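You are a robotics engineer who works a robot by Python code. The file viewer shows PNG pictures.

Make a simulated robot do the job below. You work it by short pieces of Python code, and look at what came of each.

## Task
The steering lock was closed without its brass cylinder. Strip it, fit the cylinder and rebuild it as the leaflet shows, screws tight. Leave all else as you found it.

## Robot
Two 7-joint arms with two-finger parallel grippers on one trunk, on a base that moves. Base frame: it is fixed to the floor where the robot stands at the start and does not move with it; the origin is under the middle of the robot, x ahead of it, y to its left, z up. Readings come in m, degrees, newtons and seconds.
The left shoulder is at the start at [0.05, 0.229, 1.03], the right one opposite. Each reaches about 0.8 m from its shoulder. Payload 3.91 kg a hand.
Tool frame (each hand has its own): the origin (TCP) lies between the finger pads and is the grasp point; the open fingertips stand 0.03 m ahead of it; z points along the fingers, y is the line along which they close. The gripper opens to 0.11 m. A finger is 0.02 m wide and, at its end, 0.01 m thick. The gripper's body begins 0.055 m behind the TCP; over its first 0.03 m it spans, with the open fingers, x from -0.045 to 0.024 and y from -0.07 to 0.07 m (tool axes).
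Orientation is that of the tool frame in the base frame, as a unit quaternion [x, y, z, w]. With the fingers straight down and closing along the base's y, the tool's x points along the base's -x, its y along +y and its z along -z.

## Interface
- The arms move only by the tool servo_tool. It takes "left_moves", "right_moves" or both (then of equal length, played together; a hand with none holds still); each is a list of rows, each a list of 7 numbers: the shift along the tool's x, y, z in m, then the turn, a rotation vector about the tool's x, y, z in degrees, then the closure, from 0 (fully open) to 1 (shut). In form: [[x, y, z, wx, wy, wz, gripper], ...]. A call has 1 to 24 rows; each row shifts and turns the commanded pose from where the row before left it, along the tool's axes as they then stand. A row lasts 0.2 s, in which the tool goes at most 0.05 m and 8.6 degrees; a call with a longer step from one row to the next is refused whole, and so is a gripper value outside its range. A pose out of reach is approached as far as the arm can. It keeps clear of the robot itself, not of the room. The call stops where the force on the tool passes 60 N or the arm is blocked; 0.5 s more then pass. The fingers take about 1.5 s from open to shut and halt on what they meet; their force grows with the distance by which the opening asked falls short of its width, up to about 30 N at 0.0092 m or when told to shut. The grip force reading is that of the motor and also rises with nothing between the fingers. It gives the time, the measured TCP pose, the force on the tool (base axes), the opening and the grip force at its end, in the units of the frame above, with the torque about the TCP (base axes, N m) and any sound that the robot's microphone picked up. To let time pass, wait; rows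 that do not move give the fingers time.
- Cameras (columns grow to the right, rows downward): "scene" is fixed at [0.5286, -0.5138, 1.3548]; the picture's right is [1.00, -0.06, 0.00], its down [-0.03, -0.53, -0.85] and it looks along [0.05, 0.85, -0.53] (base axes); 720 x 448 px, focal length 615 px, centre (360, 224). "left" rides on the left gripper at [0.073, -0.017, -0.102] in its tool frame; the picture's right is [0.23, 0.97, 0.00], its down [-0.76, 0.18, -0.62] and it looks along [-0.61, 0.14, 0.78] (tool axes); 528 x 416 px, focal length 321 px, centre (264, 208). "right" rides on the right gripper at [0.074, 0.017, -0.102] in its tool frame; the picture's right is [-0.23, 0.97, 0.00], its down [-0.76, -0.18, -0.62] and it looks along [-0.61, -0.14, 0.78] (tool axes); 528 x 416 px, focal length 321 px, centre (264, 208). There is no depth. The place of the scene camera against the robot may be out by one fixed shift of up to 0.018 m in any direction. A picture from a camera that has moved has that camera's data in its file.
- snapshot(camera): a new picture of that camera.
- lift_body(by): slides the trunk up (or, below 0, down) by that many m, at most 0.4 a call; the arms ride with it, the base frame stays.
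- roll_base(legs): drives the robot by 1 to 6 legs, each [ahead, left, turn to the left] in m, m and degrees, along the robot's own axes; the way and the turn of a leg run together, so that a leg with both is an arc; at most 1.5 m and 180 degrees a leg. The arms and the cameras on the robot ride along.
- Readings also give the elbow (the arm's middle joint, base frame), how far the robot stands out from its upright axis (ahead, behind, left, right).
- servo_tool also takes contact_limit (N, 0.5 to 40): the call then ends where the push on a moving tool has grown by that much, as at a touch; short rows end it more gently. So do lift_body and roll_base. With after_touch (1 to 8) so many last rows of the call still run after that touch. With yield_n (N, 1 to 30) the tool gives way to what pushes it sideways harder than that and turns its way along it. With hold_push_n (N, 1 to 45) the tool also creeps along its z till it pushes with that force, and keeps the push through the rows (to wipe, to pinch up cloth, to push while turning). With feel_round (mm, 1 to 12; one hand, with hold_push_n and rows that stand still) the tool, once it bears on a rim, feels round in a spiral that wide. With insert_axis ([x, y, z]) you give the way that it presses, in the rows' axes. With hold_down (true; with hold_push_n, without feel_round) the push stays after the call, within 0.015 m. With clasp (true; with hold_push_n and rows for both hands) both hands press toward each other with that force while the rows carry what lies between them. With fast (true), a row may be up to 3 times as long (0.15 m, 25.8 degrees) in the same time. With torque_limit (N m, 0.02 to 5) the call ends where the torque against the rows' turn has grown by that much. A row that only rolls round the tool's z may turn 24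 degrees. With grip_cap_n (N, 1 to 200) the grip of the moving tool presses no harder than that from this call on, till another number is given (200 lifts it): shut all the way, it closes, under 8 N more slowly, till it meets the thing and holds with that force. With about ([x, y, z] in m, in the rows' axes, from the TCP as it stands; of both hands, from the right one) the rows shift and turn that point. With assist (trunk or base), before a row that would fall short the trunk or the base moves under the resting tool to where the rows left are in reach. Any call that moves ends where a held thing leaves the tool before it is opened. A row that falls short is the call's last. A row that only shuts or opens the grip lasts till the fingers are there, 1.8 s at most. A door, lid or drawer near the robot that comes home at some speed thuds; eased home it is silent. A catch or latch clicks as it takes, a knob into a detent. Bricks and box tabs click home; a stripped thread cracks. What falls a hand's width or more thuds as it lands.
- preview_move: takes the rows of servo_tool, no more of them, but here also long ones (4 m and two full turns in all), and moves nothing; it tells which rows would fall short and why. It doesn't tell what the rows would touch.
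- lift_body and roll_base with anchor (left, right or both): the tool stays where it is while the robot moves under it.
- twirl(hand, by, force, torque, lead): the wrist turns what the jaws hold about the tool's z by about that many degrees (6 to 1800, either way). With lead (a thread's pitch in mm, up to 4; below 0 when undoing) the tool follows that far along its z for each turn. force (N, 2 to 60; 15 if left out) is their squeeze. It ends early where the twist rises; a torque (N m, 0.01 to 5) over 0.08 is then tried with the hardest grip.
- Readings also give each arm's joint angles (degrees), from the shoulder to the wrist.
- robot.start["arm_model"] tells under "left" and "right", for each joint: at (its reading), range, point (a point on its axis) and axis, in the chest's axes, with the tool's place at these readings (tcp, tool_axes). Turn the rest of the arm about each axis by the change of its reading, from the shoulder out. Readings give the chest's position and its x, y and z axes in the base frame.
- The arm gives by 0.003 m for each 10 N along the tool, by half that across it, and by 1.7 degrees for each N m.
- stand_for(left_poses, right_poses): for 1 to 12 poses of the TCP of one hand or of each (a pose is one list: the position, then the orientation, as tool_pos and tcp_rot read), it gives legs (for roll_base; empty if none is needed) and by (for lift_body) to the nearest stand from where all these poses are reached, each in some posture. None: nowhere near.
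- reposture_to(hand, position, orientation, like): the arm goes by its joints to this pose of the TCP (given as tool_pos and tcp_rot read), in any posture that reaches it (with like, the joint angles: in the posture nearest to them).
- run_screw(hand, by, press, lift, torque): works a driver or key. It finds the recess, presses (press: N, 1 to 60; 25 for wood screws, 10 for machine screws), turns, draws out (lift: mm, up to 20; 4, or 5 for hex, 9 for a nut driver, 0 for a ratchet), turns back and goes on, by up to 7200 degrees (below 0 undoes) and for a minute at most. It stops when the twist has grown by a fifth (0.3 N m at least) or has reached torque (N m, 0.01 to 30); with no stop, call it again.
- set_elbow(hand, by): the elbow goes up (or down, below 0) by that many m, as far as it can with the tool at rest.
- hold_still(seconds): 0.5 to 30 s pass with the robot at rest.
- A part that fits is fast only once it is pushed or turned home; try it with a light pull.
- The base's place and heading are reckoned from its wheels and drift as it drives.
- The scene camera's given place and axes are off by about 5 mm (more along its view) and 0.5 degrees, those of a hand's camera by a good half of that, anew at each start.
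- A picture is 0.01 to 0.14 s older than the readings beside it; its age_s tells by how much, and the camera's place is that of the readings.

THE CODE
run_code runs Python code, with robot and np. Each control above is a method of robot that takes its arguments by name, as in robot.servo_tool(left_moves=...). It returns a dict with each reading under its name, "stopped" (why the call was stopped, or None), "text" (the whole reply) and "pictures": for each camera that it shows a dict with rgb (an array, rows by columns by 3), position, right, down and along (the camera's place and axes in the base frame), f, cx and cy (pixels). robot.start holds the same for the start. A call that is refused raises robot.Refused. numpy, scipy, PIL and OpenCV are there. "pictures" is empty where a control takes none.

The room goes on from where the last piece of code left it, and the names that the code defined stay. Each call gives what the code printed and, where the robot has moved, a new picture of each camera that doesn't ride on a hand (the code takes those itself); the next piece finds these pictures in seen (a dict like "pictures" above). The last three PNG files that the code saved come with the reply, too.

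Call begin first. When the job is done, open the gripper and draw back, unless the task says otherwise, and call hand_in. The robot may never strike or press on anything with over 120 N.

Request:
begin()

```text
The code runs in /workdir/runs/start0.
time_s: 0.0
left_tool_pos: [0.5037, 0.29, 0.9712]
left_tcp_rot: [0.0, 1.0, -0.001, 0.0]
left_force: [0.8, 0.0, 0.4]
left_moment: [0.01, 0.04, -0.02]
left_opening: 0.11
left_gripper_force: 0.0
left_joint angles: [88.6, 46.3, -63.6, 85.2, 86.7, -115.2, 38.0]
left_elbow: [0.2752, 0.4414, 1.0324]
right_tool_pos: [0.3879, -0.1511, 0.998]
right_tcp_rot: [0.0, 1.0, 0.001, 0.0]
right_force: [-0.5, -0.7, 0.0]
right_moment: [0.0, 0.01, 0.03]
right_opening: 0.1097
right_gripper_force: 0.0
right_joint angles: [94.0, 38.6, -64.1, 110.4, -76.2, 115.2, -104.3]
right_elbow: [0.3027, -0.4083, 1.0536]
trunk travel left (down, up): [-0.25, 0.253]
robot x, y, heading: [0.0008, 0.0023, -0.1]
stands out: [0.552, 0.295, 0.512, 0.477]
chest position: [0.0007, -0.0006, 1.0297]
chest axes: [[1.0, 0.0, 0.0], [0.0, 1.0, 0.0], [0.0, 0.0, 1.0]]
at 0 s; pictures: scene
```

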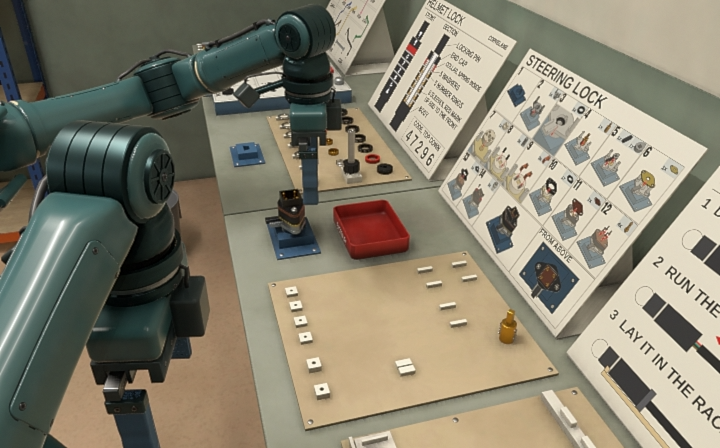

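```python
import json
from PIL import Image
print(robot.start.keys())
print(robot.start['text'])
print(robot.start['arm_model'])
for c in ['scene','left','right']:
    r=robot.snapshot(camera=c)
    p=r['pictures'][c]
    print(c,{k:v for k,v in p.items() if k!='rgb'})
    im=Image.fromarray(p['rgb'])
    im.resize((im.width*2,im.height*2),Image.LANCZOS).save(c+'.png')
print(r.keys()); print(r['text'])
```

```text
dict_keys(['stopped', 'text', 'time_s', 'left_tool_pos', 'left_tcp_rot', 'left_force', 'left_moment', 'left_opening', 'left_gripper_force', 'left_joint angles', 'left_elbow', 'right_tool_pos', 'right_tcp_rot', 'right_force', 'right_moment', 'right_opening', 'right_gripper_force', 'right_joint angles', 'right_elbow', 'trunk travel left (down, up)', 'robot x, y, heading', 'stands out', 'chest position', 'chest axes', 'pictures', 'arm_model'])
time_s: 0.0
left_tool_pos: [0.5037, 0.29, 0.9712]
left_tcp_rot: [0.0, 1.0, -0.001, 0.0]
left_force: [0.8, 0.0, 0.4]
left_moment: [0.01, 0.04, -0.02]
left_opening: 0.11
left_gripper_force: 0.0
left_joint angles: [88.6, 46.3, -63.6, 85.2, 86.7, -115.2, 38.0]
left_elbow: [0.2752, 0.4414, 1.0324]
right_tool_pos: [0.3879, -0.1511, 0.998]
right_tcp_rot: [0.0, 1.0, 0.001, 0.0]
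right_force: [-0.5, -0.7, 0.0]
right_moment: [0.0, 0.01, 0.03]
right_opening: 0.1097
right_gripper_force: 0.0
right_joint angles: [94.0, 38.6, -64.1, 110.4, -76.2, 115.2, -104.3]
right_elbow: [0.3027, -0.4083, 1.0536]
trunk travel left (down, up): [-0.25, 0.253]
robot x, y, heading: [0.0008, 0.0023, -0.1]
stands out: [0.552, 0.295, 0.512, 0.477]
chest position: [0.0007, -0.0006, 1.0297]
chest axes: [[1.0, 0.0, 0.0], [0.0, 1.0, 0.0], [0.0, 0.0, 1.0]]
{'left': {'at': [88.6, 46.32, -63.63, 85.21, 86.7, -115.17, 37.96], 'range': [[-66.0, 170.0], [-23.0, 147.0], [-147.0, 147.0], [2.0, 144.0], [-164.0, 164.0], [-115.0, 115.0], [-172.0, 172.0]], 'point': [[0.05, 0.1646, 0.0], [0.05, 0.229, 0.0], [0.1142, 0.2963, -0.0016], [0.2772, 0.4408, 0.0033], [0.3584, 0.4029, 0.0431], [0.5041, 0.2894, 0.1298], [0.504, 0.2894, 0.0748]], 'axis': [[0.0, -1.0, 0.0], [0.0245, 0.0, 0.9997], [-0.6905, -0.7232, 0.0169], [0.2992, -0.3068, -0.9035], [-0.7139, 0.5563, -0.4253], [-0.6148, -0.7887, 0.0004], [0.0003, 0.0003, 1.0]], 'slides': [False, False, False, False, False, False, False], 'tcp': [0.504, 0.2893, -0.0602], 'tool_axes': [[-1.0, -0.0004, 0.0003], [-0.0004, 1.0, -0.0003], [-0.0003, -0.0003, -1.0]]}, 'right': {'at': [93.98, 38.57, -64.15, 110.44, -76.17, 115.16, -104.32], 'range': [[-66.0, 170.0], [-23.0, 147.0], [-147.0, 147.0], [2.0, 144.0], [-164.0, 164.0], [-115.0, 115.0], [-172.0, 172.0]], 'point': [[0.05, -0.1646, 0.0], [0.05, -0.229, 0.0], [0.1225, -0.287, 0.005], [0.3024, -0.4082, 0.0263], [0.3422, -0.3308, 0.0715], [0.3878, -0.1519, 0.1582], [0.3878, -0.1519, 0.1032]], 'axis': [[0.0, -1.0, 0.0], [0.0694, 0.0, -0.9976], [0.7799, -0.6235, 0.0543], [-0.3337, -0.3409, 0.8789], [0.2238, 0.877, 0.4252], [-0.9689, 0.2473, 0.0], [0.0, 0.0, -1.0]], 'slides': [False, False, False, False, False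, False, False], 'tcp': [0.3878, -0.1519, -0.0318], 'tool_axes': [[-1.0, 0.0, 0.0], [0.0, 1.0, 0.0], [0.0, 0.0, -1.0]]}}
scene {'position': array([ 0.5286, -0.5138,  1.3548]), 'right': array([ 0.9984, -0.0574,  0.    ]), 'down': array([-0.0304, -0.5284, -0.8485]), 'along': array([ 0.0487,  0.8471, -0.5292]), 'f': 615.4, 'cx': 360.0, 'cy': 224.0, 'age_s': 0.02}
left {'position': array([0.4309, 0.2721, 1.0715]), 'right': array([-2.278e-01,  9.738e-01,  1.000e-04]), 'down': array([0.7612, 0.178 , 0.6236]), 'along': array([ 0.6072,  0.1422, -0.7817]), 'f': 320.8, 'cx': 264.0, 'cy': 208.0, 'age_s': 0.04}
right {'position': array([ 0.3151, -0.135 ,  1.1016]), 'right': array([0.2279, 0.9736, 0.    ]), 'down': array([ 0.7619, -0.1783,  0.6226]), 'along': array([ 0.6062, -0.1419, -0.7826]), 'f': 320.8, 'cx': 264.0, 'cy': 208.0, 'age_s': 0.017}
dict_keys(['stopped', 'text', 'taken', 'pictures'])
taken
at 0 s; pictures: scene.png, left.png, right.png
```

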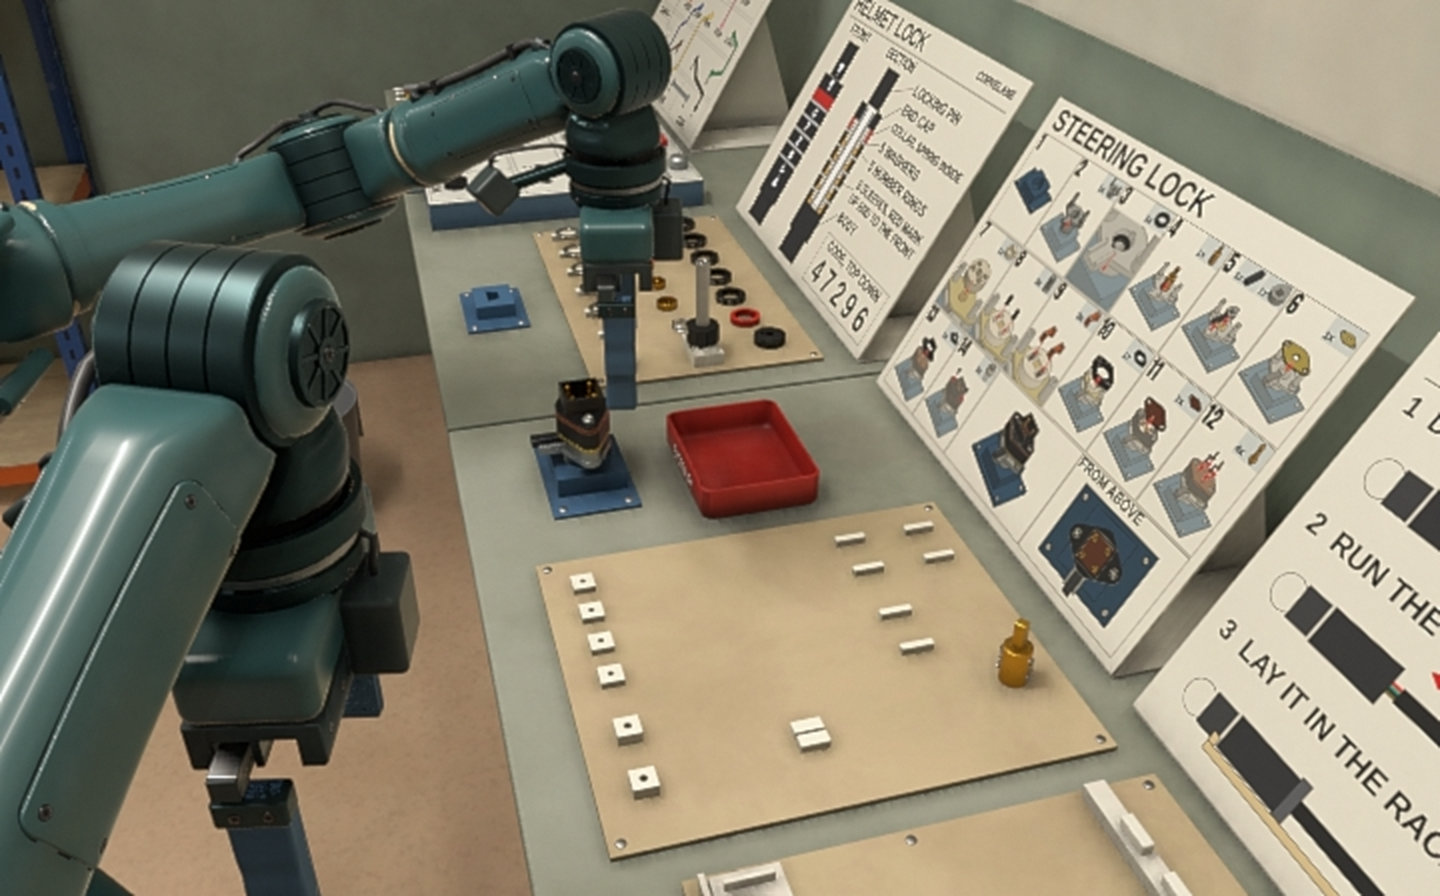

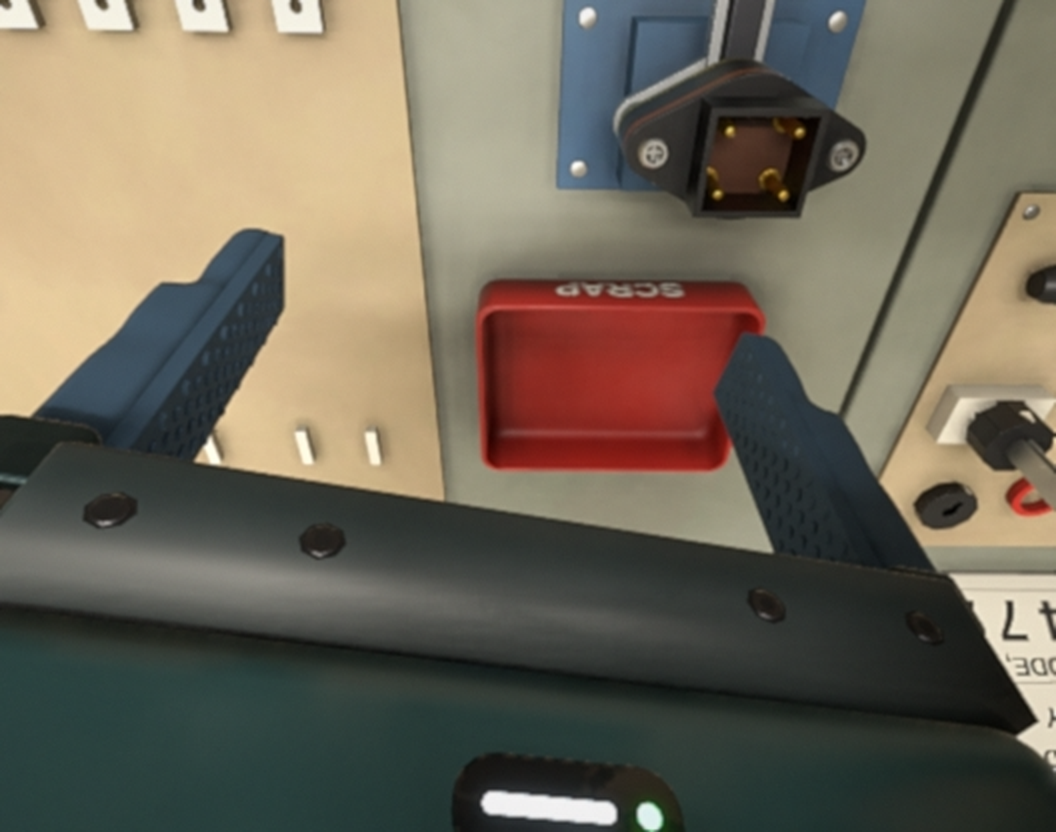

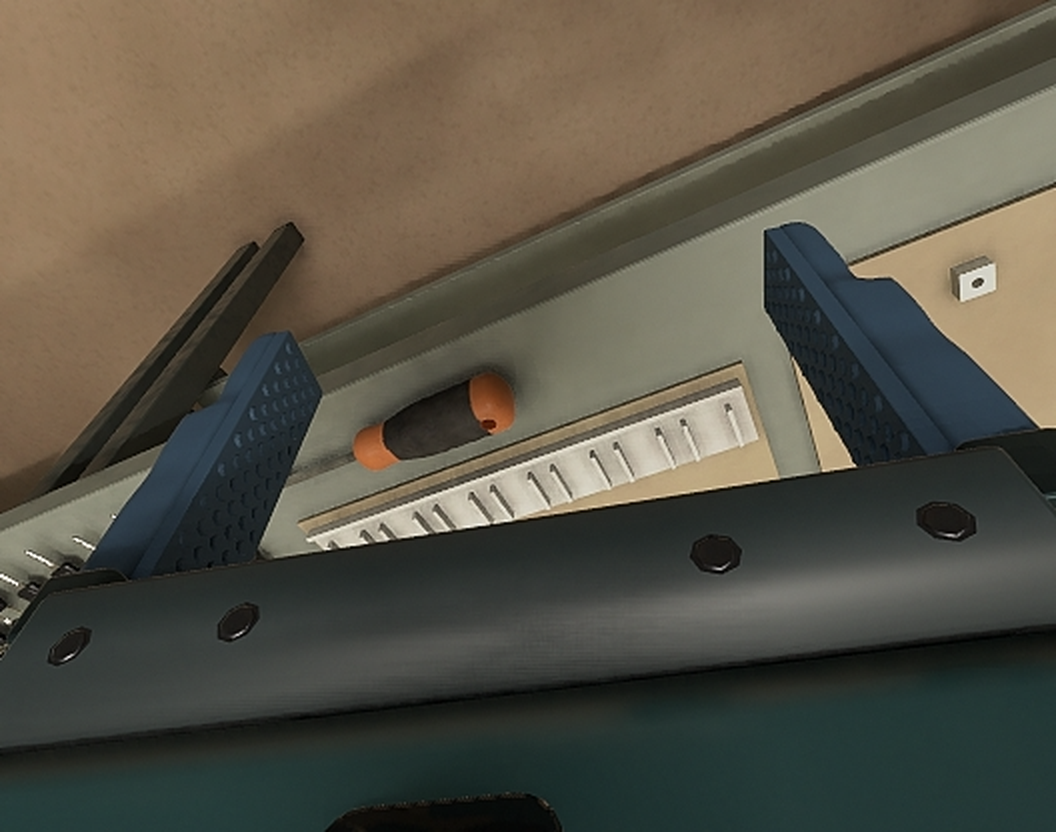

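```python
import cv2, math, time
from scipy.spatial.transform import Rotation as Rot
np.set_printoptions(precision=4,suppress=True,linewidth=160)
PICS={}
def snap(c,name=None,scale=2,crop=None,save=True):
    r=robot.snapshot(camera=c); p=r['pictures'][c]
    name=name or c
    PICS[name]=p
    if save: show(p,name,scale,crop)
    return p
def show(p,name,scale=2,crop=None):
    a=p['rgb'] if isinstance(p,dict) else p
    if crop: a=a[crop[1]:crop[3],crop[0]:crop[2]]
    im=Image.fromarray(np.ascontiguousarray(a))
    im.resize((int(im.width*scale),int(im.height*scale)),Image.BICUBIC).save(name+'.png')
def ray(p,u,v):
    d=np.array(p['along'])+np.array(p['right'])*(u-p['cx'])/p['f']+np.array(p['down'])*(v-p['cy'])/p['f']
    return np.array(p['position']),d/np.linalg.norm(d)
def onz(p,u,v,z):
    o,d=ray(p,u,v); return o+d*(z-o[2])/d[2]
def proj(p,X):
    d=np.array(X)-p['position']; w=d@p['along']
    return np.array([p['cx']+p['f']*(d@p['right'])/w,p['cy']+p['f']*(d@p['down'])/w])
def tri(obs):
    A=np.zeros((3,3));b=np.zeros(3)
    for p,u,v in obs:
        o,d=ray(p,u,v);M=np.eye(3)-np.outer(d,d);A+=M;b+=M@o
    X=np.linalg.solve(A,b)
    return X,[np.round(proj(p,X)-[u,v],1).tolist() for p,u,v in obs]
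S0=snap('scene','S0',save=False);L0=snap('left','L0',save=False);R0=snap('right','R0',save=False)
print('fixture corner screw',tri([(S0,628/2,502/2),(L0,578/2,168/2)]))
print('fixture corner screw',tri([(S0,558/2,511/2),(L0,587/2,17/2)]))
print('lock screw',tri([(S0,588/2,420/2),(L0,654/2,153/2)]))
print('white block',tri([(S0,644/2,779/2),(R0,978/2,283/2)]))
print('white block',tri([(S0,582/2,581/2),(L0,298/2,5/2)]))
show(S0,'leaf',5,(430,40,720,345))
```

```text
fixture corner screw (array([0.5062, 0.3113, 0.7928]), [[2.9, -1.3], [0.1, -6.5]])
fixture corner screw (array([0.4518, 0.2998, 0.7933]), [[3.7, -0.9], [0.8, -9.7]])
lock screw (array([0.4769, 0.3231, 0.8634]), [[2.5, -1.1], [0.5, -7.5]])
white block (array([0.5177, 0.05  , 0.7776]), [[4.0, -14.4], [-17.6, -7.1]])
white block (array([0.4731, 0.198 , 0.8009]), [[2.7, -0.7], [-0.8, -6.6]])
at 0 s; pictures: leaf.png
```

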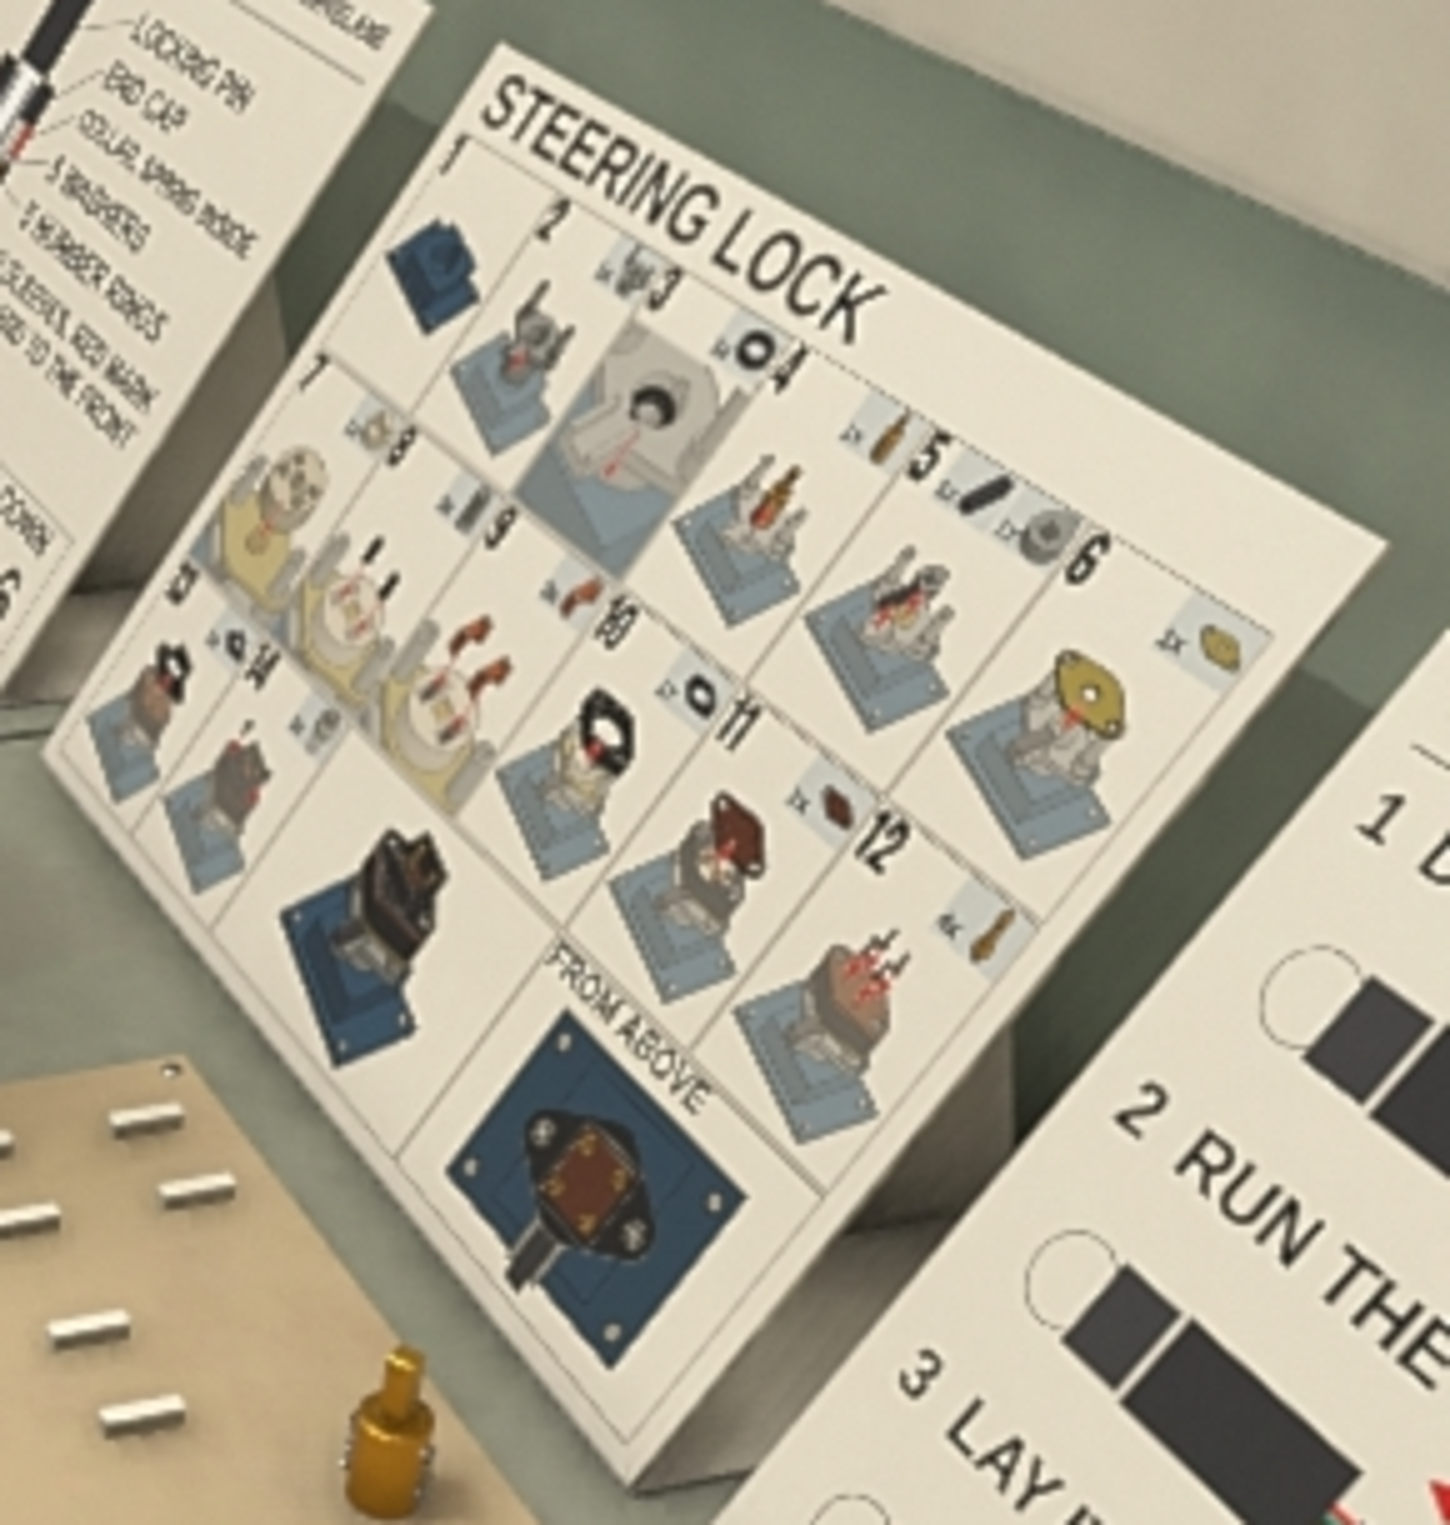

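```python
for nm,(u,v) in dict(bl=(439,191),br=(557,337),cyl=(508,341),matA=(268,283),matB=(465,251),matC=(558,373),matD=(306,429),tray=(372,245),fix=(293,245)).items():
    print(nm,onz(S0,u,v,0.79))
bl=onz(S0,439,191,0.79);br=onz(S0,557,337,0.79)
e=(bl-br)/np.linalg.norm(bl-br)
for (u,v),b in [((530.5,48.5),bl),((707.5,148.5),br)]:
    o,d=ray(S0,u,v); t=((b-o)@e)/(d@e); print(o+t*d)
print('driver',onz(R0,492/2,402/2,0.805),onz(R0,370/2,448/2,0.805),onz(R0,290/2,480/2,0.80))

STATE={}
def upd(r):
    for k,v in r.items():
        if k not in('pictures',): STATE[k]=v
    return r
upd(robot.start)
def pose(h):
    return np.array(STATE[h+'_tool_pos'],float),Rot.from_quat(STATE[h+'_tcp_rot']).as_matrix()
GR={'left':0.0,'right':0.0}
def rep(h):
    p,R=pose(h)
    print(h,'pos',p,'x',R[:,0].round(3),'z',R[:,2].round(3),'F',STATE[h+'_force'],'M',STATE[h+'_moment'],'open',STATE[h+'_opening'],'gf',STATE[h+'_gripper_force'],'J',STATE[h+'_joint angles'],'stopped',STATE['stopped'])
def mkrows(p0,R0_,p1,R1,g,step=0.03,astep=7.0,nmin=1):
    rv=Rot.from_matrix(R0_.T@R1).as_rotvec()
    n=max(nmin,int(np.ceil(np.linalg.norm(p1-p0)/step)),int(np.ceil(np.degrees(np.linalg.norm(rv))/astep)))
    rows=[];R=R0_.copy();dR=Rot.from_rotvec(rv/n).as_matrix()
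    for i in range(n):
        rows.append(list(map(float,R.T@((p1-p0)/n)))+list(map(float,np.degrees(rv/n)))+[float(g)])
        R=R@dR
    return rows
def servo(h,rows,**kw):
    return upd(robot.servo_tool(**{h+'_moves':rows},**kw))
def Rdown(yaw=0.0):
    return Rot.from_euler('z',yaw,degrees=True).as_matrix()@np.diag([-1.,1,-1])
def preview(h,p1,R1):
    p0,Ra=pose(h)
    rows=mkrows(p0,Ra,np.array(p1,float),R1,GR[h],step=0.05,astep=8.5)
    r=robot.preview_move(**{h+'_moves':rows[:24]}); print(r['text']); return r
CAMT={}
for h,p in (('left',L0),('right',R0)):
    t,R=pose(h)
    CAMT[h]=(R.T@(p['position']-t),R.T@np.stack([p['right'],p['down'],p['along']],1))
    print(CAMT[h])
r=upd(robot.hold_still(seconds=0.5));print(r['text'])
```

```text
bl [0.737  0.4998 0.79  ]
br [0.8277 0.0895 0.79  ]
cyl [0.7601 0.0856 0.79  ]
matA [0.4329 0.2309 0.79  ]
matB [0.7457 0.298  0.79  ]
matC [0.8073 0.0249 0.79  ]
matD [ 0.4945 -0.0434  0.79  ]
tray [0.5965 0.324  0.79  ]
fix [0.4668 0.3315 0.79  ]
[0.8845 0.5324 1.0488]
[0.9739 0.1218 1.0476]
driver [ 0.53   -0.2068  0.805 ] [ 0.5472 -0.2891  0.805 ] [ 0.5653 -0.353   0.8   ]
(array([ 0.0728, -0.0181, -0.1003]), array([[ 0.2278, -0.7612, -0.6072],
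       [ 0.9738,  0.1768,  0.1438],
       [-0.002 , -0.624 ,  0.7814]]))
(array([ 0.0728,  0.0163, -0.1036]), array([[-0.2279, -0.7619, -0.6062],
       [ 0.9736, -0.1771, -0.1435],
       [ 0.0019, -0.623 ,  0.7823]]))
time_s: 0.5
left_tool_pos: [0.5037, 0.29, 0.9713]
left_tcp_rot: [0.0, 1.0, -0.001, 0.0]
left_force: [-0.3, -0.5, 0.9]
left_mean force: [0.14, 0.44, 0.29]
left_moment: [-0.02, -0.01, 0.01]
left_opening: 0.11
left_gripper_force: 0.1
left_joint angles: [88.6, 46.3, -63.6, 85.2, 86.7, -115.2, 38.0]
left_elbow: [0.2752, 0.4414, 1.0324]
right_tool_pos: [0.3879, -0.151, 0.998]
right_tcp_rot: [0.0, 1.0, 0.001, 0.0]
right_force: [-0.3, 0.6, -0.7]
right_mean force: [0.4, 0.12, -0.76]
right_moment: [0.03, -0.02, 0.02]
right_opening: 0.1097
right_gripper_force: 0.1
right_joint angles: [94.0, 38.6, -64.2, 110.4, -76.2, 115.2, -104.3]
right_elbow: [0.3027, -0.4083, 1.0536]
trunk travel left (down, up): [-0.25, 0.253]
robot x, y, heading: [0.0008, 0.0023, -0.1]
stands out: [0.552, 0.295, 0.512, 0.477]
chest position: [0.0007, -0.0006, 1.0297]
chest axes: [[1.0, 0.0, 0.0], [0.0, 1.0, 0.0], [0.0, 0.0, 1.0]]
at 1 s; pictures: scene
```

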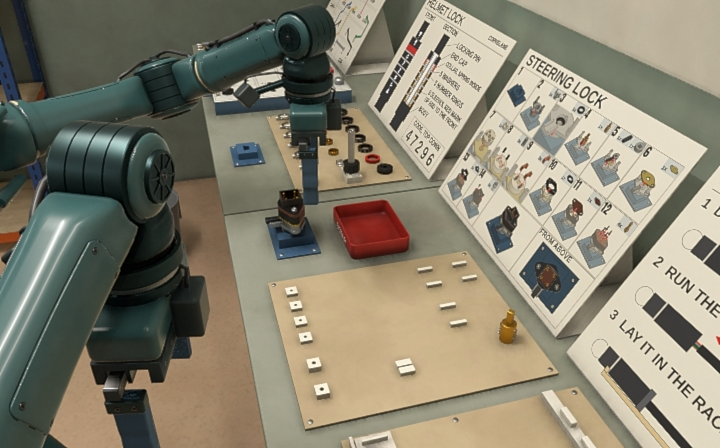

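```python
r=upd(robot.lift_body(by=0.14));print(r['text'])
L1=snap('left','L1');R1=snap('right','R1')
for h,p in (('left',L1),('right',R1)):
    t,R=pose(h)
    print(R.T@(p['position']-t))
```

```text
time_s: 3.0
left_tool_pos: [0.5044, 0.2912, 1.1086]
left_tcp_rot: [0.0, 1.0, -0.001, -0.001]
left_force: [0.8, -0.5, -0.5]
left_moment: [0.02, -0.05, -0.03]
left_opening: 0.11
left_gripper_force: 0.0
left_joint angles: [87.8, 46.3, -62.9, 85.5, 86.2, -115.3, 38.0]
left_elbow: [0.2757, 0.4417, 1.1736]
right_tool_pos: [0.388, -0.1513, 1.1369]
right_tcp_rot: [0.0, 1.0, 0.001, 0.0]
right_force: [0.4, 0.4, -0.3]
right_moment: [0.01, 0.01, -0.01]
right_opening: 0.1097
right_gripper_force: 0.1
right_joint angles: [93.4, 38.7, -64.0, 110.7, -76.5, 115.1, -104.3]
right_elbow: [0.3044, -0.4067, 1.1939]
trunk travel left (down, up): [-0.39, 0.113]
robot x, y, heading: [0.0008, 0.0023, -0.1]
stands out: [0.552, 0.295, 0.512, 0.477]
chest position: [-0.0007, -0.0001, 1.1713]
chest axes: [[1.0, 0.0, -0.0003], [0.0, 1.0, 0.0], [0.0003, 0.0, 1.0]]
[ 0.0738 -0.0194 -0.1017]
[ 0.0717  0.0157 -0.1031]
at 3 s; pictures: scene, L1.png, R1.png
```

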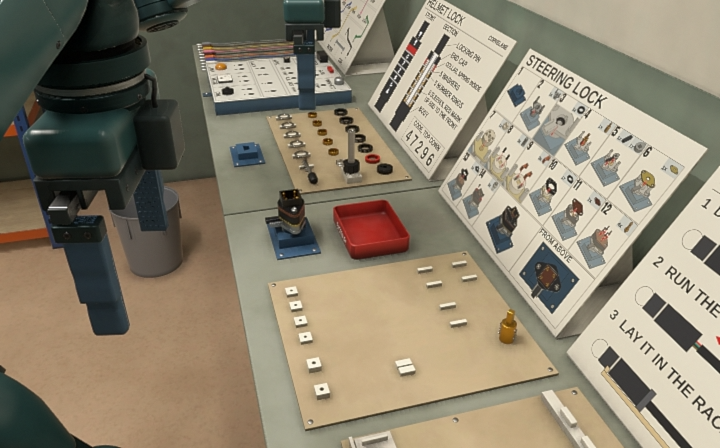

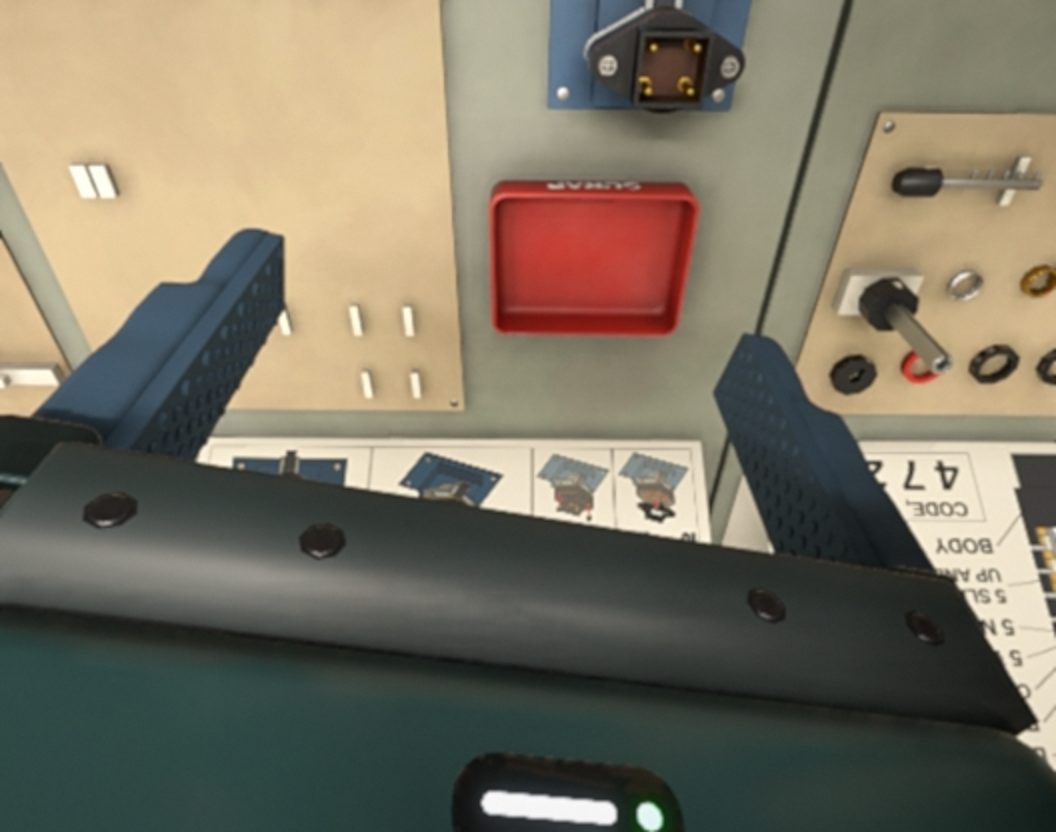

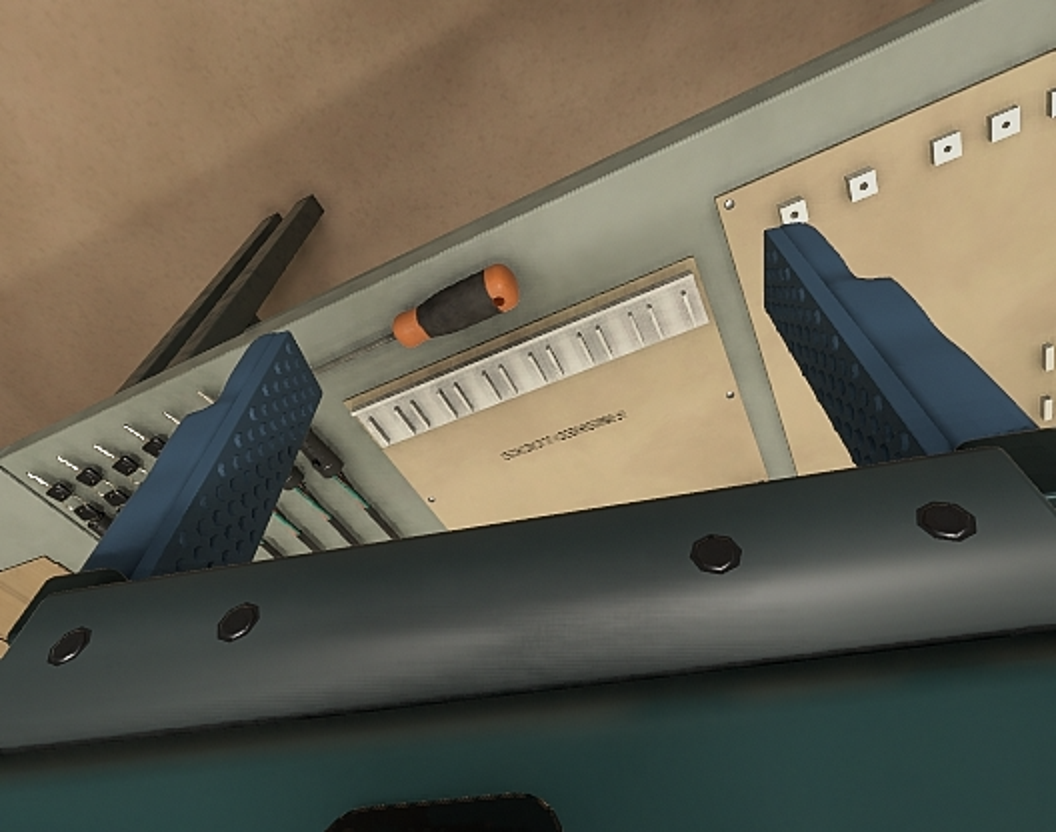

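```python
print(L0['position'],L1['position'],R0['position'],R1['position'])
print('edge',onz(R1,0,448/2,0.79),onz(R1,985/2,0,0.79), onz(R1,1,468/2,0.79),onz(R1,1035/2,0,0.79))
print(tri([(R0,978/2,283/2),(R1,794/2,215/2)]))
print(tri([(L0,578/2,168/2),(L1,563/2,93/2)]))
print(tri([(L0,654/2,153/2),(L1,608/2,65/2)]))
print(tri([(L0,845/2,155/2),(L1,730/2,66/2)]))
CMD={h:pose(h) for h in('left','right')}
CMD['left']=(CMD['left'][0],Rdown(0));CMD['right']=(CMD['right'][0],Rdown(0))
preview('right',[0.36,-0.15,1.05],Rdown(90))
preview('right',[0.36,-0.15,1.05],Rdown(-90))
```

```text
[0.4309 0.2721 1.0715] [0.4308 0.272  1.2105] [ 0.3151 -0.135   1.1016] [ 0.3163 -0.1358  1.24  ]
edge [ 0.5905 -0.7049  0.79  ] [0.4205 0.1179 0.79  ] [ 0.6128 -0.7216  0.79  ] [0.4272 0.1467 0.79  ]
(array([ 0.4555, -0.0224,  0.9144]), [[-14.3, 22.4], [7.6, -15.6]])
(array([0.5092, 0.3112, 0.8011]), [[-0.5, 0.2], [0.4, -0.1]])
(array([0.4787, 0.3213, 0.8745]), [[-0.5, 0.4], [0.3, -0.2]])
(array([0.466 , 0.3763, 0.8756]), [[-0.1, 0.2], [0.1, -0.1]])
right hand would fall short: row 10, 11 (row 10: joint 6, 7 at its end (1 is at the shoulder); short by 0.008 m and 8.0 degrees; another posture of the arm reaches the last pose; with assist the robot looks for a place from which the rows are in reach)
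every row is in reach
at 3 s; pictures: scene
```

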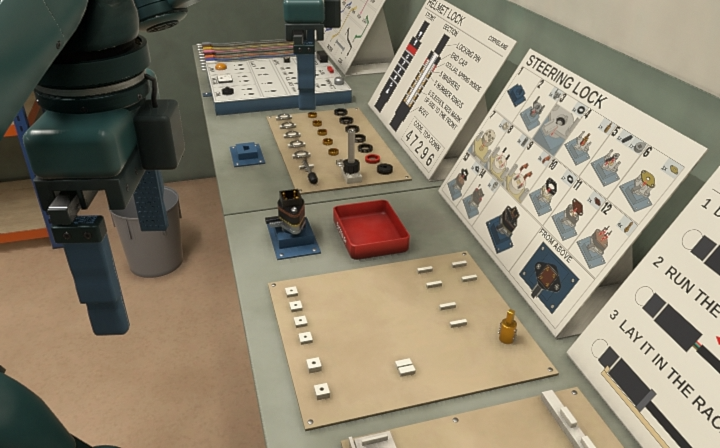

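```python
LOG=[]
def goto(h,p1=None,R1=None,g=None,step=0.03,astep=7.0,nmin=1,settle=1,quiet=False,**kw):
    p0,Ra=CMD[h]
    p1=p0.copy() if p1 is None else np.array(p1,float)
    R1=Ra.copy() if R1 is None else R1
    if g is not None: GR[h]=g
    rows=mkrows(p0,Ra,p1,R1,GR[h],step,astep,nmin)+[[0,0,0,0,0,0,float(GR[h])]]*settle
    for i in range(0,len(rows),24):
        r=servo(h,rows[i:i+24],**kw)
        if r['stopped']: break
    pm,Rm=pose(h)
    if r['stopped']:
        CMD[h]=(pm,R1 if np.allclose(R1,Ra) else Rm)
        print('STOPPED',r['stopped'])
    else:
        CMD[h]=(p1,R1)
    err=pm-p1; ang=np.degrees(Rot.from_matrix(Rm@R1.T).as_rotvec())
    LOG.append((h,p1.copy(),R1.copy(),pm,Rm,r[h+'_joint angles'],r['stopped']))
    extra=[l for l in r['text'].split('\n') if not l.startswith(('time_s','left_','right_','trunk tr','robot x','stands','chest'))]
    if not quiet or r['stopped'] or extra or np.linalg.norm(err)>0.004:
        print(h,'at',pm,'err mm',(err*1000).round(1),'deg',ang.round(2),'F',r.get(h+'_mean force',r[h+'_force']),'open',r[h+'_opening'],'gf',r[h+'_gripper_force'],'J',r[h+'_joint angles'],extra)
    return r
goto('right',[0.36,-0.15,1.05],Rdown(-90))
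p=snap('right','R2');print(p['position'])
```

```text
right at [ 0.3592 -0.1505  1.0513] err mm [-0.8 -0.5  1.3] deg [-0.24  0.08 -0.  ] F [-0.3, -0.2, -0.5] open 0.1097 gf 0.2 J [103.9, 45.7, -90.9, 122.6, -76.8, 92.7, -13.1] ["right joints allow a turn about the tool's z of: [190.0, -160.0]"]
[ 0.3769 -0.0766  1.1533]
at 6 s; pictures: scene, R2.png
```

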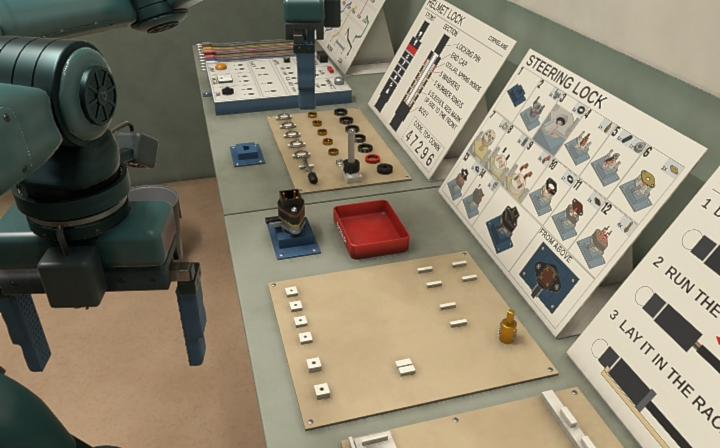

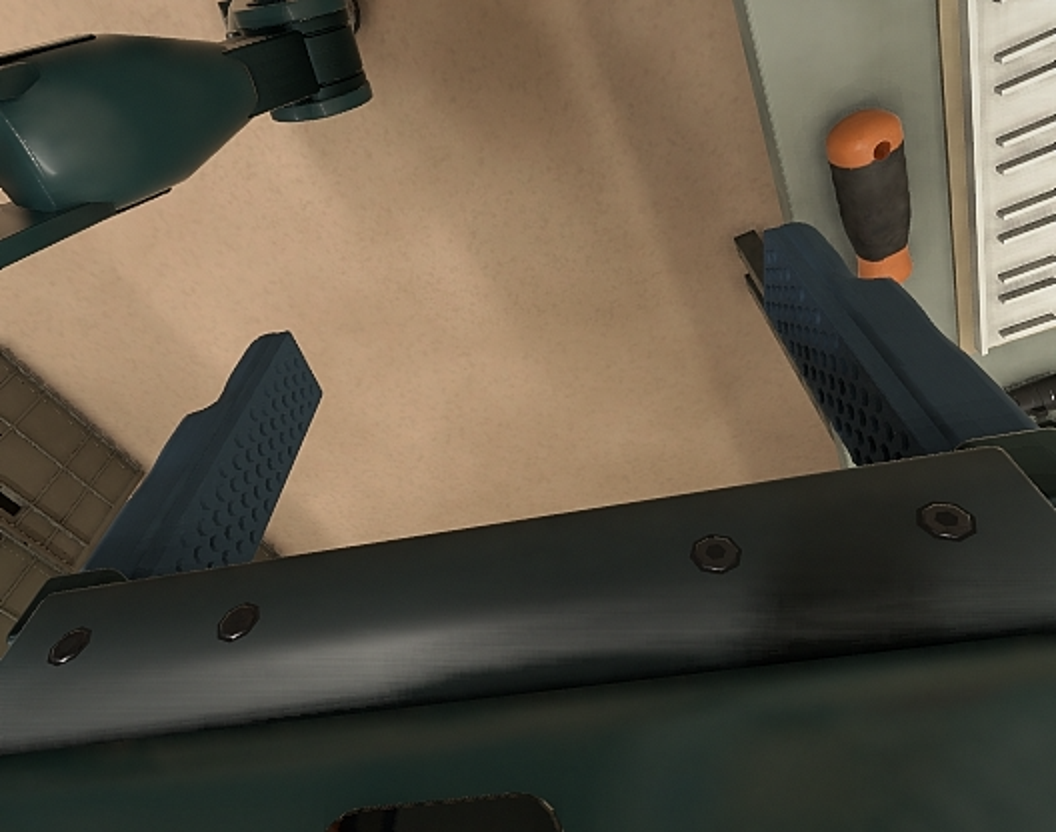

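```python
goto('right',[0.38,-0.15,1.08],Rdown(0))
print(onz(PICS['R2'],372/2,92/2,0.15))
r=upd(robot.roll_base(legs=[[0.0,0.0,12.4],[0.12,0.20,0.0]]));print(r['text'])
```

```text
right at [ 0.3791 -0.151   1.0815] err mm [-0.9 -1.   1.5] deg [-0.11  0.    0.23] F [-0.1, 0.4, 0.3] open 0.1097 gf 0.0 J [101.1, 44.0, -83.0, 116.8, -76.1, 99.3, -105.8] ["right joints allow a turn about the tool's z of: [300.0, -60.0]"]
[ 0.1107 -0.2332  0.15  ]
time_s: 12.6
left_tool_pos: [0.5064, 0.6075, 1.1091]
left_tcp_rot: [-0.106, 0.994, 0.0, 0.001]
left_force: [-0.1, -1.1, -0.2]
left_moment: [-0.01, 0.01, 0.0]
left_opening: 0.11
left_gripper_force: 0.1
left_joint angles: [88.2, 46.1, -62.8, 85.2, 86.3, -115.6, 37.9]
left_elbow: [0.2501, 0.7085, 1.1698]
right_tool_pos: [0.4781, 0.1514, 1.0811]
right_tcp_rot: [-0.107, 0.994, 0.0, 0.001]
right_force: [0.4, -0.3, -0.1]
right_moment: [0.01, -0.01, 0.01]
right_opening: 0.1097
right_gripper_force: 0.0
right_joint angles: [101.1, 43.9, -83.1, 116.8, -76.1, 99.3, -105.6]
right_elbow: [0.4381, -0.1418, 1.2194]
trunk travel left (down, up): [-0.389, 0.114]
robot x, y, heading: [0.0752, 0.2179, 12.1]
stands out: [0.552, 0.295, 0.512, 0.491]
chest position: [0.0756, 0.2185, 1.1693]
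chest axes: [[0.9775, 0.211, -0.0002], [-0.211, 0.9775, -0.0002], [0.0002, 0.0002, 1.0]]
at 13 s; pictures: scene
```

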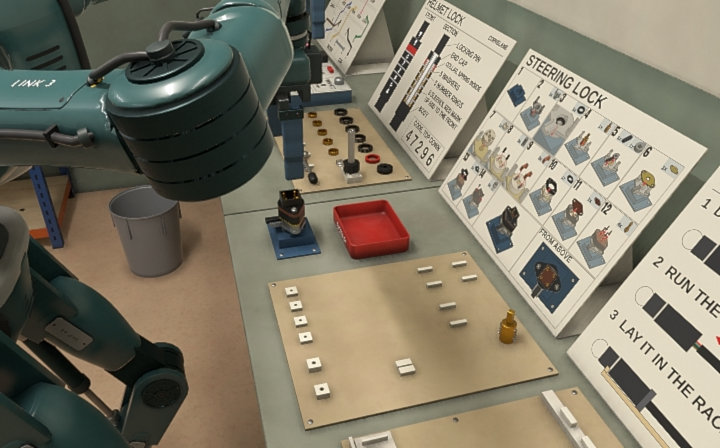

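```python
W_o=np.array([0.0752,0.2179,0.0]); W_R=Rot.from_euler('z',12.2,degrees=True).as_matrix()
def toW(p): return W_R.T@(np.array(p,float)-W_o)
def fromW(p): return W_R@np.array(p,float)+W_o
def pose(h):
    return toW(STATE[h+'_tool_pos']),W_R.T@Rot.from_quat(STATE[h+'_tcp_rot']).as_matrix()
def picW(p):
    q=dict(p);q['position']=toW(p['position'])
    for k in('right','down','along'): q[k]=W_R.T@np.array(p[k])
    return q
def snap(c,name=None,scale=2,crop=None,save=True):
    r=robot.snapshot(camera=c); p=picW(r['pictures'][c])
    if c in CMD: p['cmd']=(CMD[c][0].copy(),CMD[c][1].copy()); p['meas']=pose(c)
    p['cam']=c
    name=name or c
    PICS[name]=p
    if save: show(p,name,scale,crop)
    return p
def goto(h,p1=None,R1=None,g=None,step=0.03,astep=7.0,nmin=1,settle=1,quiet=False,**kw):
    p0,Ra=CMD[h]
    p1=p0.copy() if p1 is None else np.array(p1,float)
    R1=Ra.copy() if R1 is None else R1
    if g is not None: GR[h]=g
    rows=mkrows(p0,Ra,p1,R1,GR[h],step,astep,nmin)+[[0,0,0,0,0,0,float(GR[h])]]*settle
    for i in range(0,len(rows),24):
        r=servo(h,rows[i:i+24],**kw)
        if r['stopped']: break
    pm,Rm=pose(h)
    if r['stopped']:
        CMD[h]=(pm,R1 if np.allclose(R1,Ra) else Rm)
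        print('STOPPED',r['stopped'])
    else:
        CMD[h]=(p1,R1)
    err=pm-p1; ang=np.degrees(Rot.from_matrix(Rm@R1.T).as_rotvec())
    LOG.append((h,p1.copy(),R1.copy(),pm,Rm,r[h+'_joint angles'],r['stopped']))
    extra=[l for l in r['text'].split('\n') if not l.startswith(('time_s','left_','right_','trunk tr','robot x','stands','chest','right joints allow','left joints allow'))]
    if not quiet or r['stopped'] or extra or np.linalg.norm(err)>0.004:
        print(h,'at',pm,'err mm',(err*1000).round(1),'deg',ang.round(2),'F',(W_R.T@np.array(r.get(h+'_mean force',r[h+'_force']))).round(1),'open',r[h+'_opening'],'gf',r[h+'_gripper_force'],'J',r[h+'_joint angles'],extra)
    return r
CMD={h:(pose(h)[0],Rdown(0)) for h in('left','right')}
print(CMD,pose('right'))
def Rt(yaw=0,pitch=0,roll=0):
    # pitch>0: fingers lean ahead (in the yawed frame); roll>0: fingers lean to the left
    return Rot.from_euler('z',yaw,degrees=True).as_matrix()@Rot.from_euler('x',roll,degrees=True).as_matrix()@Rot.from_euler('y',-pitch,degrees=True).as_matrix()@np.diag([-1.,1,-1])
CAMP={'left':np.array([0.073,-0.018,-0.102]),'right':np.array([0.073,0.016,-0.103])}
def look_pose(h,target,R,dist,px=(264,120)):
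    Rc=CAMT[h][1]
    d=Rc@np.array([(px[0]-264)/320.8,(px[1]-208)/320.8,1]);d/=np.linalg.norm(d)
    cam=np.array(target)-dist*(R@d)
    return cam-R@CAMP[h]
def leafpt(v,s): # s: height along the sheet from its bottom
    return np.array([0.707+0.5*s,v,0.795+0.866*s])
R=Rt(0,38)
p=look_pose('right',leafpt(-0.075,0.15),R,0.33);print(p)
preview('right',p,R)
```

```text
{'left': (array([0.5038, 0.2897, 1.1091]), array([[-1.,  0.,  0.],
       [ 0.,  1.,  0.],
       [ 0.,  0., -1.]])), 'right': (array([ 0.3797, -0.1501,  1.0811]), array([[-1.,  0.,  0.],
       [ 0.,  1.,  0.],
       [ 0.,  0., -1.]]))} (array([ 0.3797, -0.1501,  1.0811]), array([[-1.    , -0.0015,  0.002 ],
       [-0.0015,  1.    , -0.0002],
       [-0.002 , -0.0002, -1.    ]]))
[ 0.6166 -0.0608  1.0499]
every row is in reach
at 13 s; pictures: scene
```

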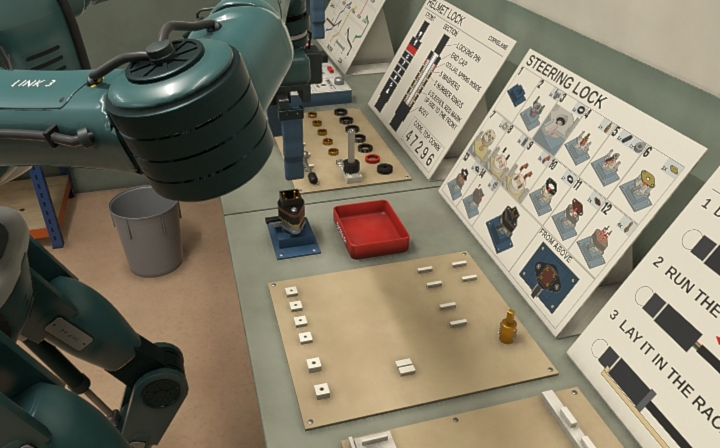

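```python
goto('right',p,R)
P=snap('right','LF0',save=False)
def rectify(p,O,ex,ey,w,h,res):
    # O: top left corner; ex: right; ey: down ; res m/px
    xs,ys=np.meshgrid(np.arange(int(w/res))*res,np.arange(int(h/res))*res)
    X=O+xs[...,None]*ex+ys[...,None]*ey-p['position']
    wv=X@p['along']
    U=(p['cx']+p['f']*(X@p['right'])/wv-0.5).astype(np.float32);V=(p['cy']+p['f']*(X@p['down'])/wv-0.5).astype(np.float32)
    return cv2.remap(p['rgb'],U,V,cv2.INTER_CUBIC)
def leafview(p,v0,s0,w,h,res,name):
    a=rectify(p,leafpt(v0,s0),np.array([0,-1.,0]),np.array([-0.5,0,-0.866]),w,h,res);Image.fromarray(a).save(name+'.png');return a
leafview(P,0.16,0.32,0.47,0.34,0.00035,'lf0')
```

```text
right at [ 0.6144 -0.0596  1.0513] err mm [-2.2  1.2  1.4] deg [-0.12  0.34 -0.11] F [-0.7  1.  -0.2] open 0.1097 gf 0.1 J [95.2, 20.2, -91.8, 83.4, -119.7, 74.6, -112.1] []
at 15 s; pictures: scene, lf0.png
```

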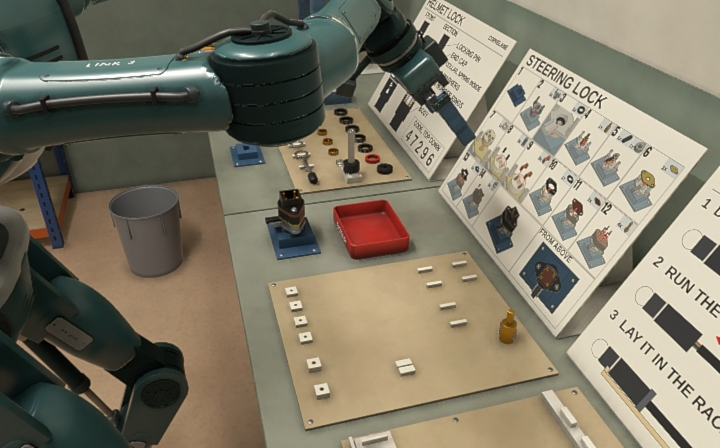

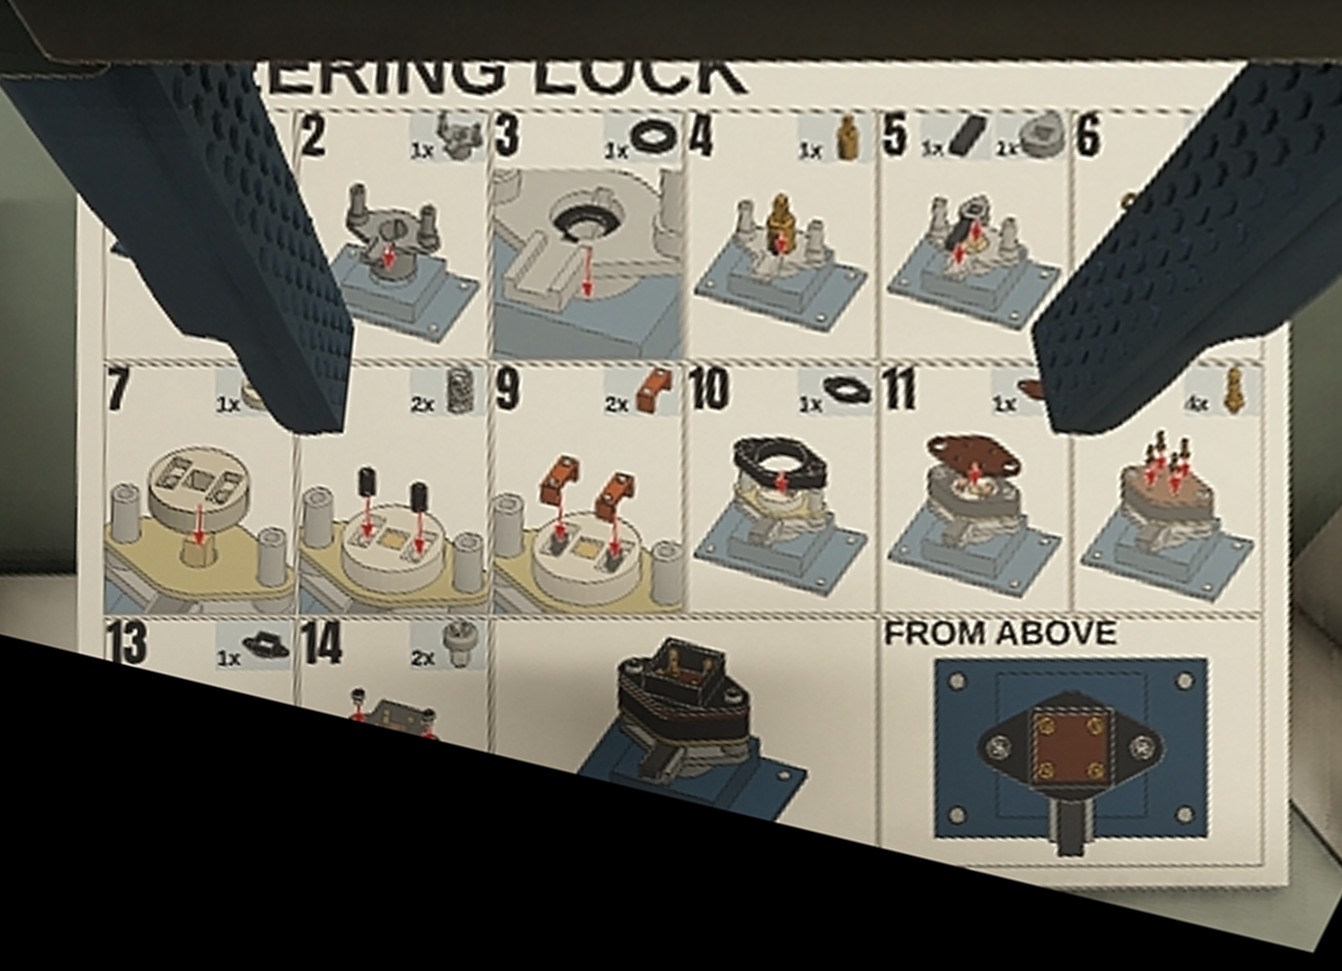

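```python
nL=np.array([-0.866,0,0.5])
def clear_leaf(p,R):
    pts=[[x,y,0.03] for x in(-.01,.01) for y in(-.07,.07)]+[[x,y,-0.055] for x in(-.045,.024) for y in(-.07,.07)]
    return min((p+R@np.array(q)-leafpt(0,0))@nL for q in pts), min((p+R@np.array(q))[2] for q in pts)
R=Rt(0,50)
views={'a':(-0.012,0.232),'b':(-0.148,0.232),'c':(-0.215,0.225),'d':(-0.148,0.145),'e':(0.022,0.145)}
for k,(v,s) in views.items():
    p=look_pose('right',leafpt(v,s),R,0.18,px=(264,115));print(k,p,clear_leaf(p,R))
    preview('right',p,R)
```

```text
a [ 0.7785 -0.0121  1.0416] (np.float64(0.03010614017516486), np.float64(1.0146530250916186))
right hand would fall short: row 4 (row 4: the arm is stretched; short by 0.014 m and 1.0 degrees; no clear posture reaches the last pose from here; it does with the base 0.1 m ahead and 0.0 to the left; with assist the robot looks for a place from which the rows are in reach)
b [ 0.7785 -0.1481  1.0416] (np.float64(0.03010614017516486), np.float64(1.0146530250916186))
every row is in reach
c [ 0.775  -0.2151  1.0355] (np.float64(0.03010614017516472), np.float64(1.0085910250916186))
every row is in reach
d [ 0.735  -0.1481  0.9663] (np.float64(0.030106140175164796), np.float64(0.9393110250916188))
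every row is in reach
e [0.735  0.0219 0.9663] (np.float64(0.030106140175164796), np.float64(0.9393110250916188))
every row is in reach
at 15 s; pictures: scene
```

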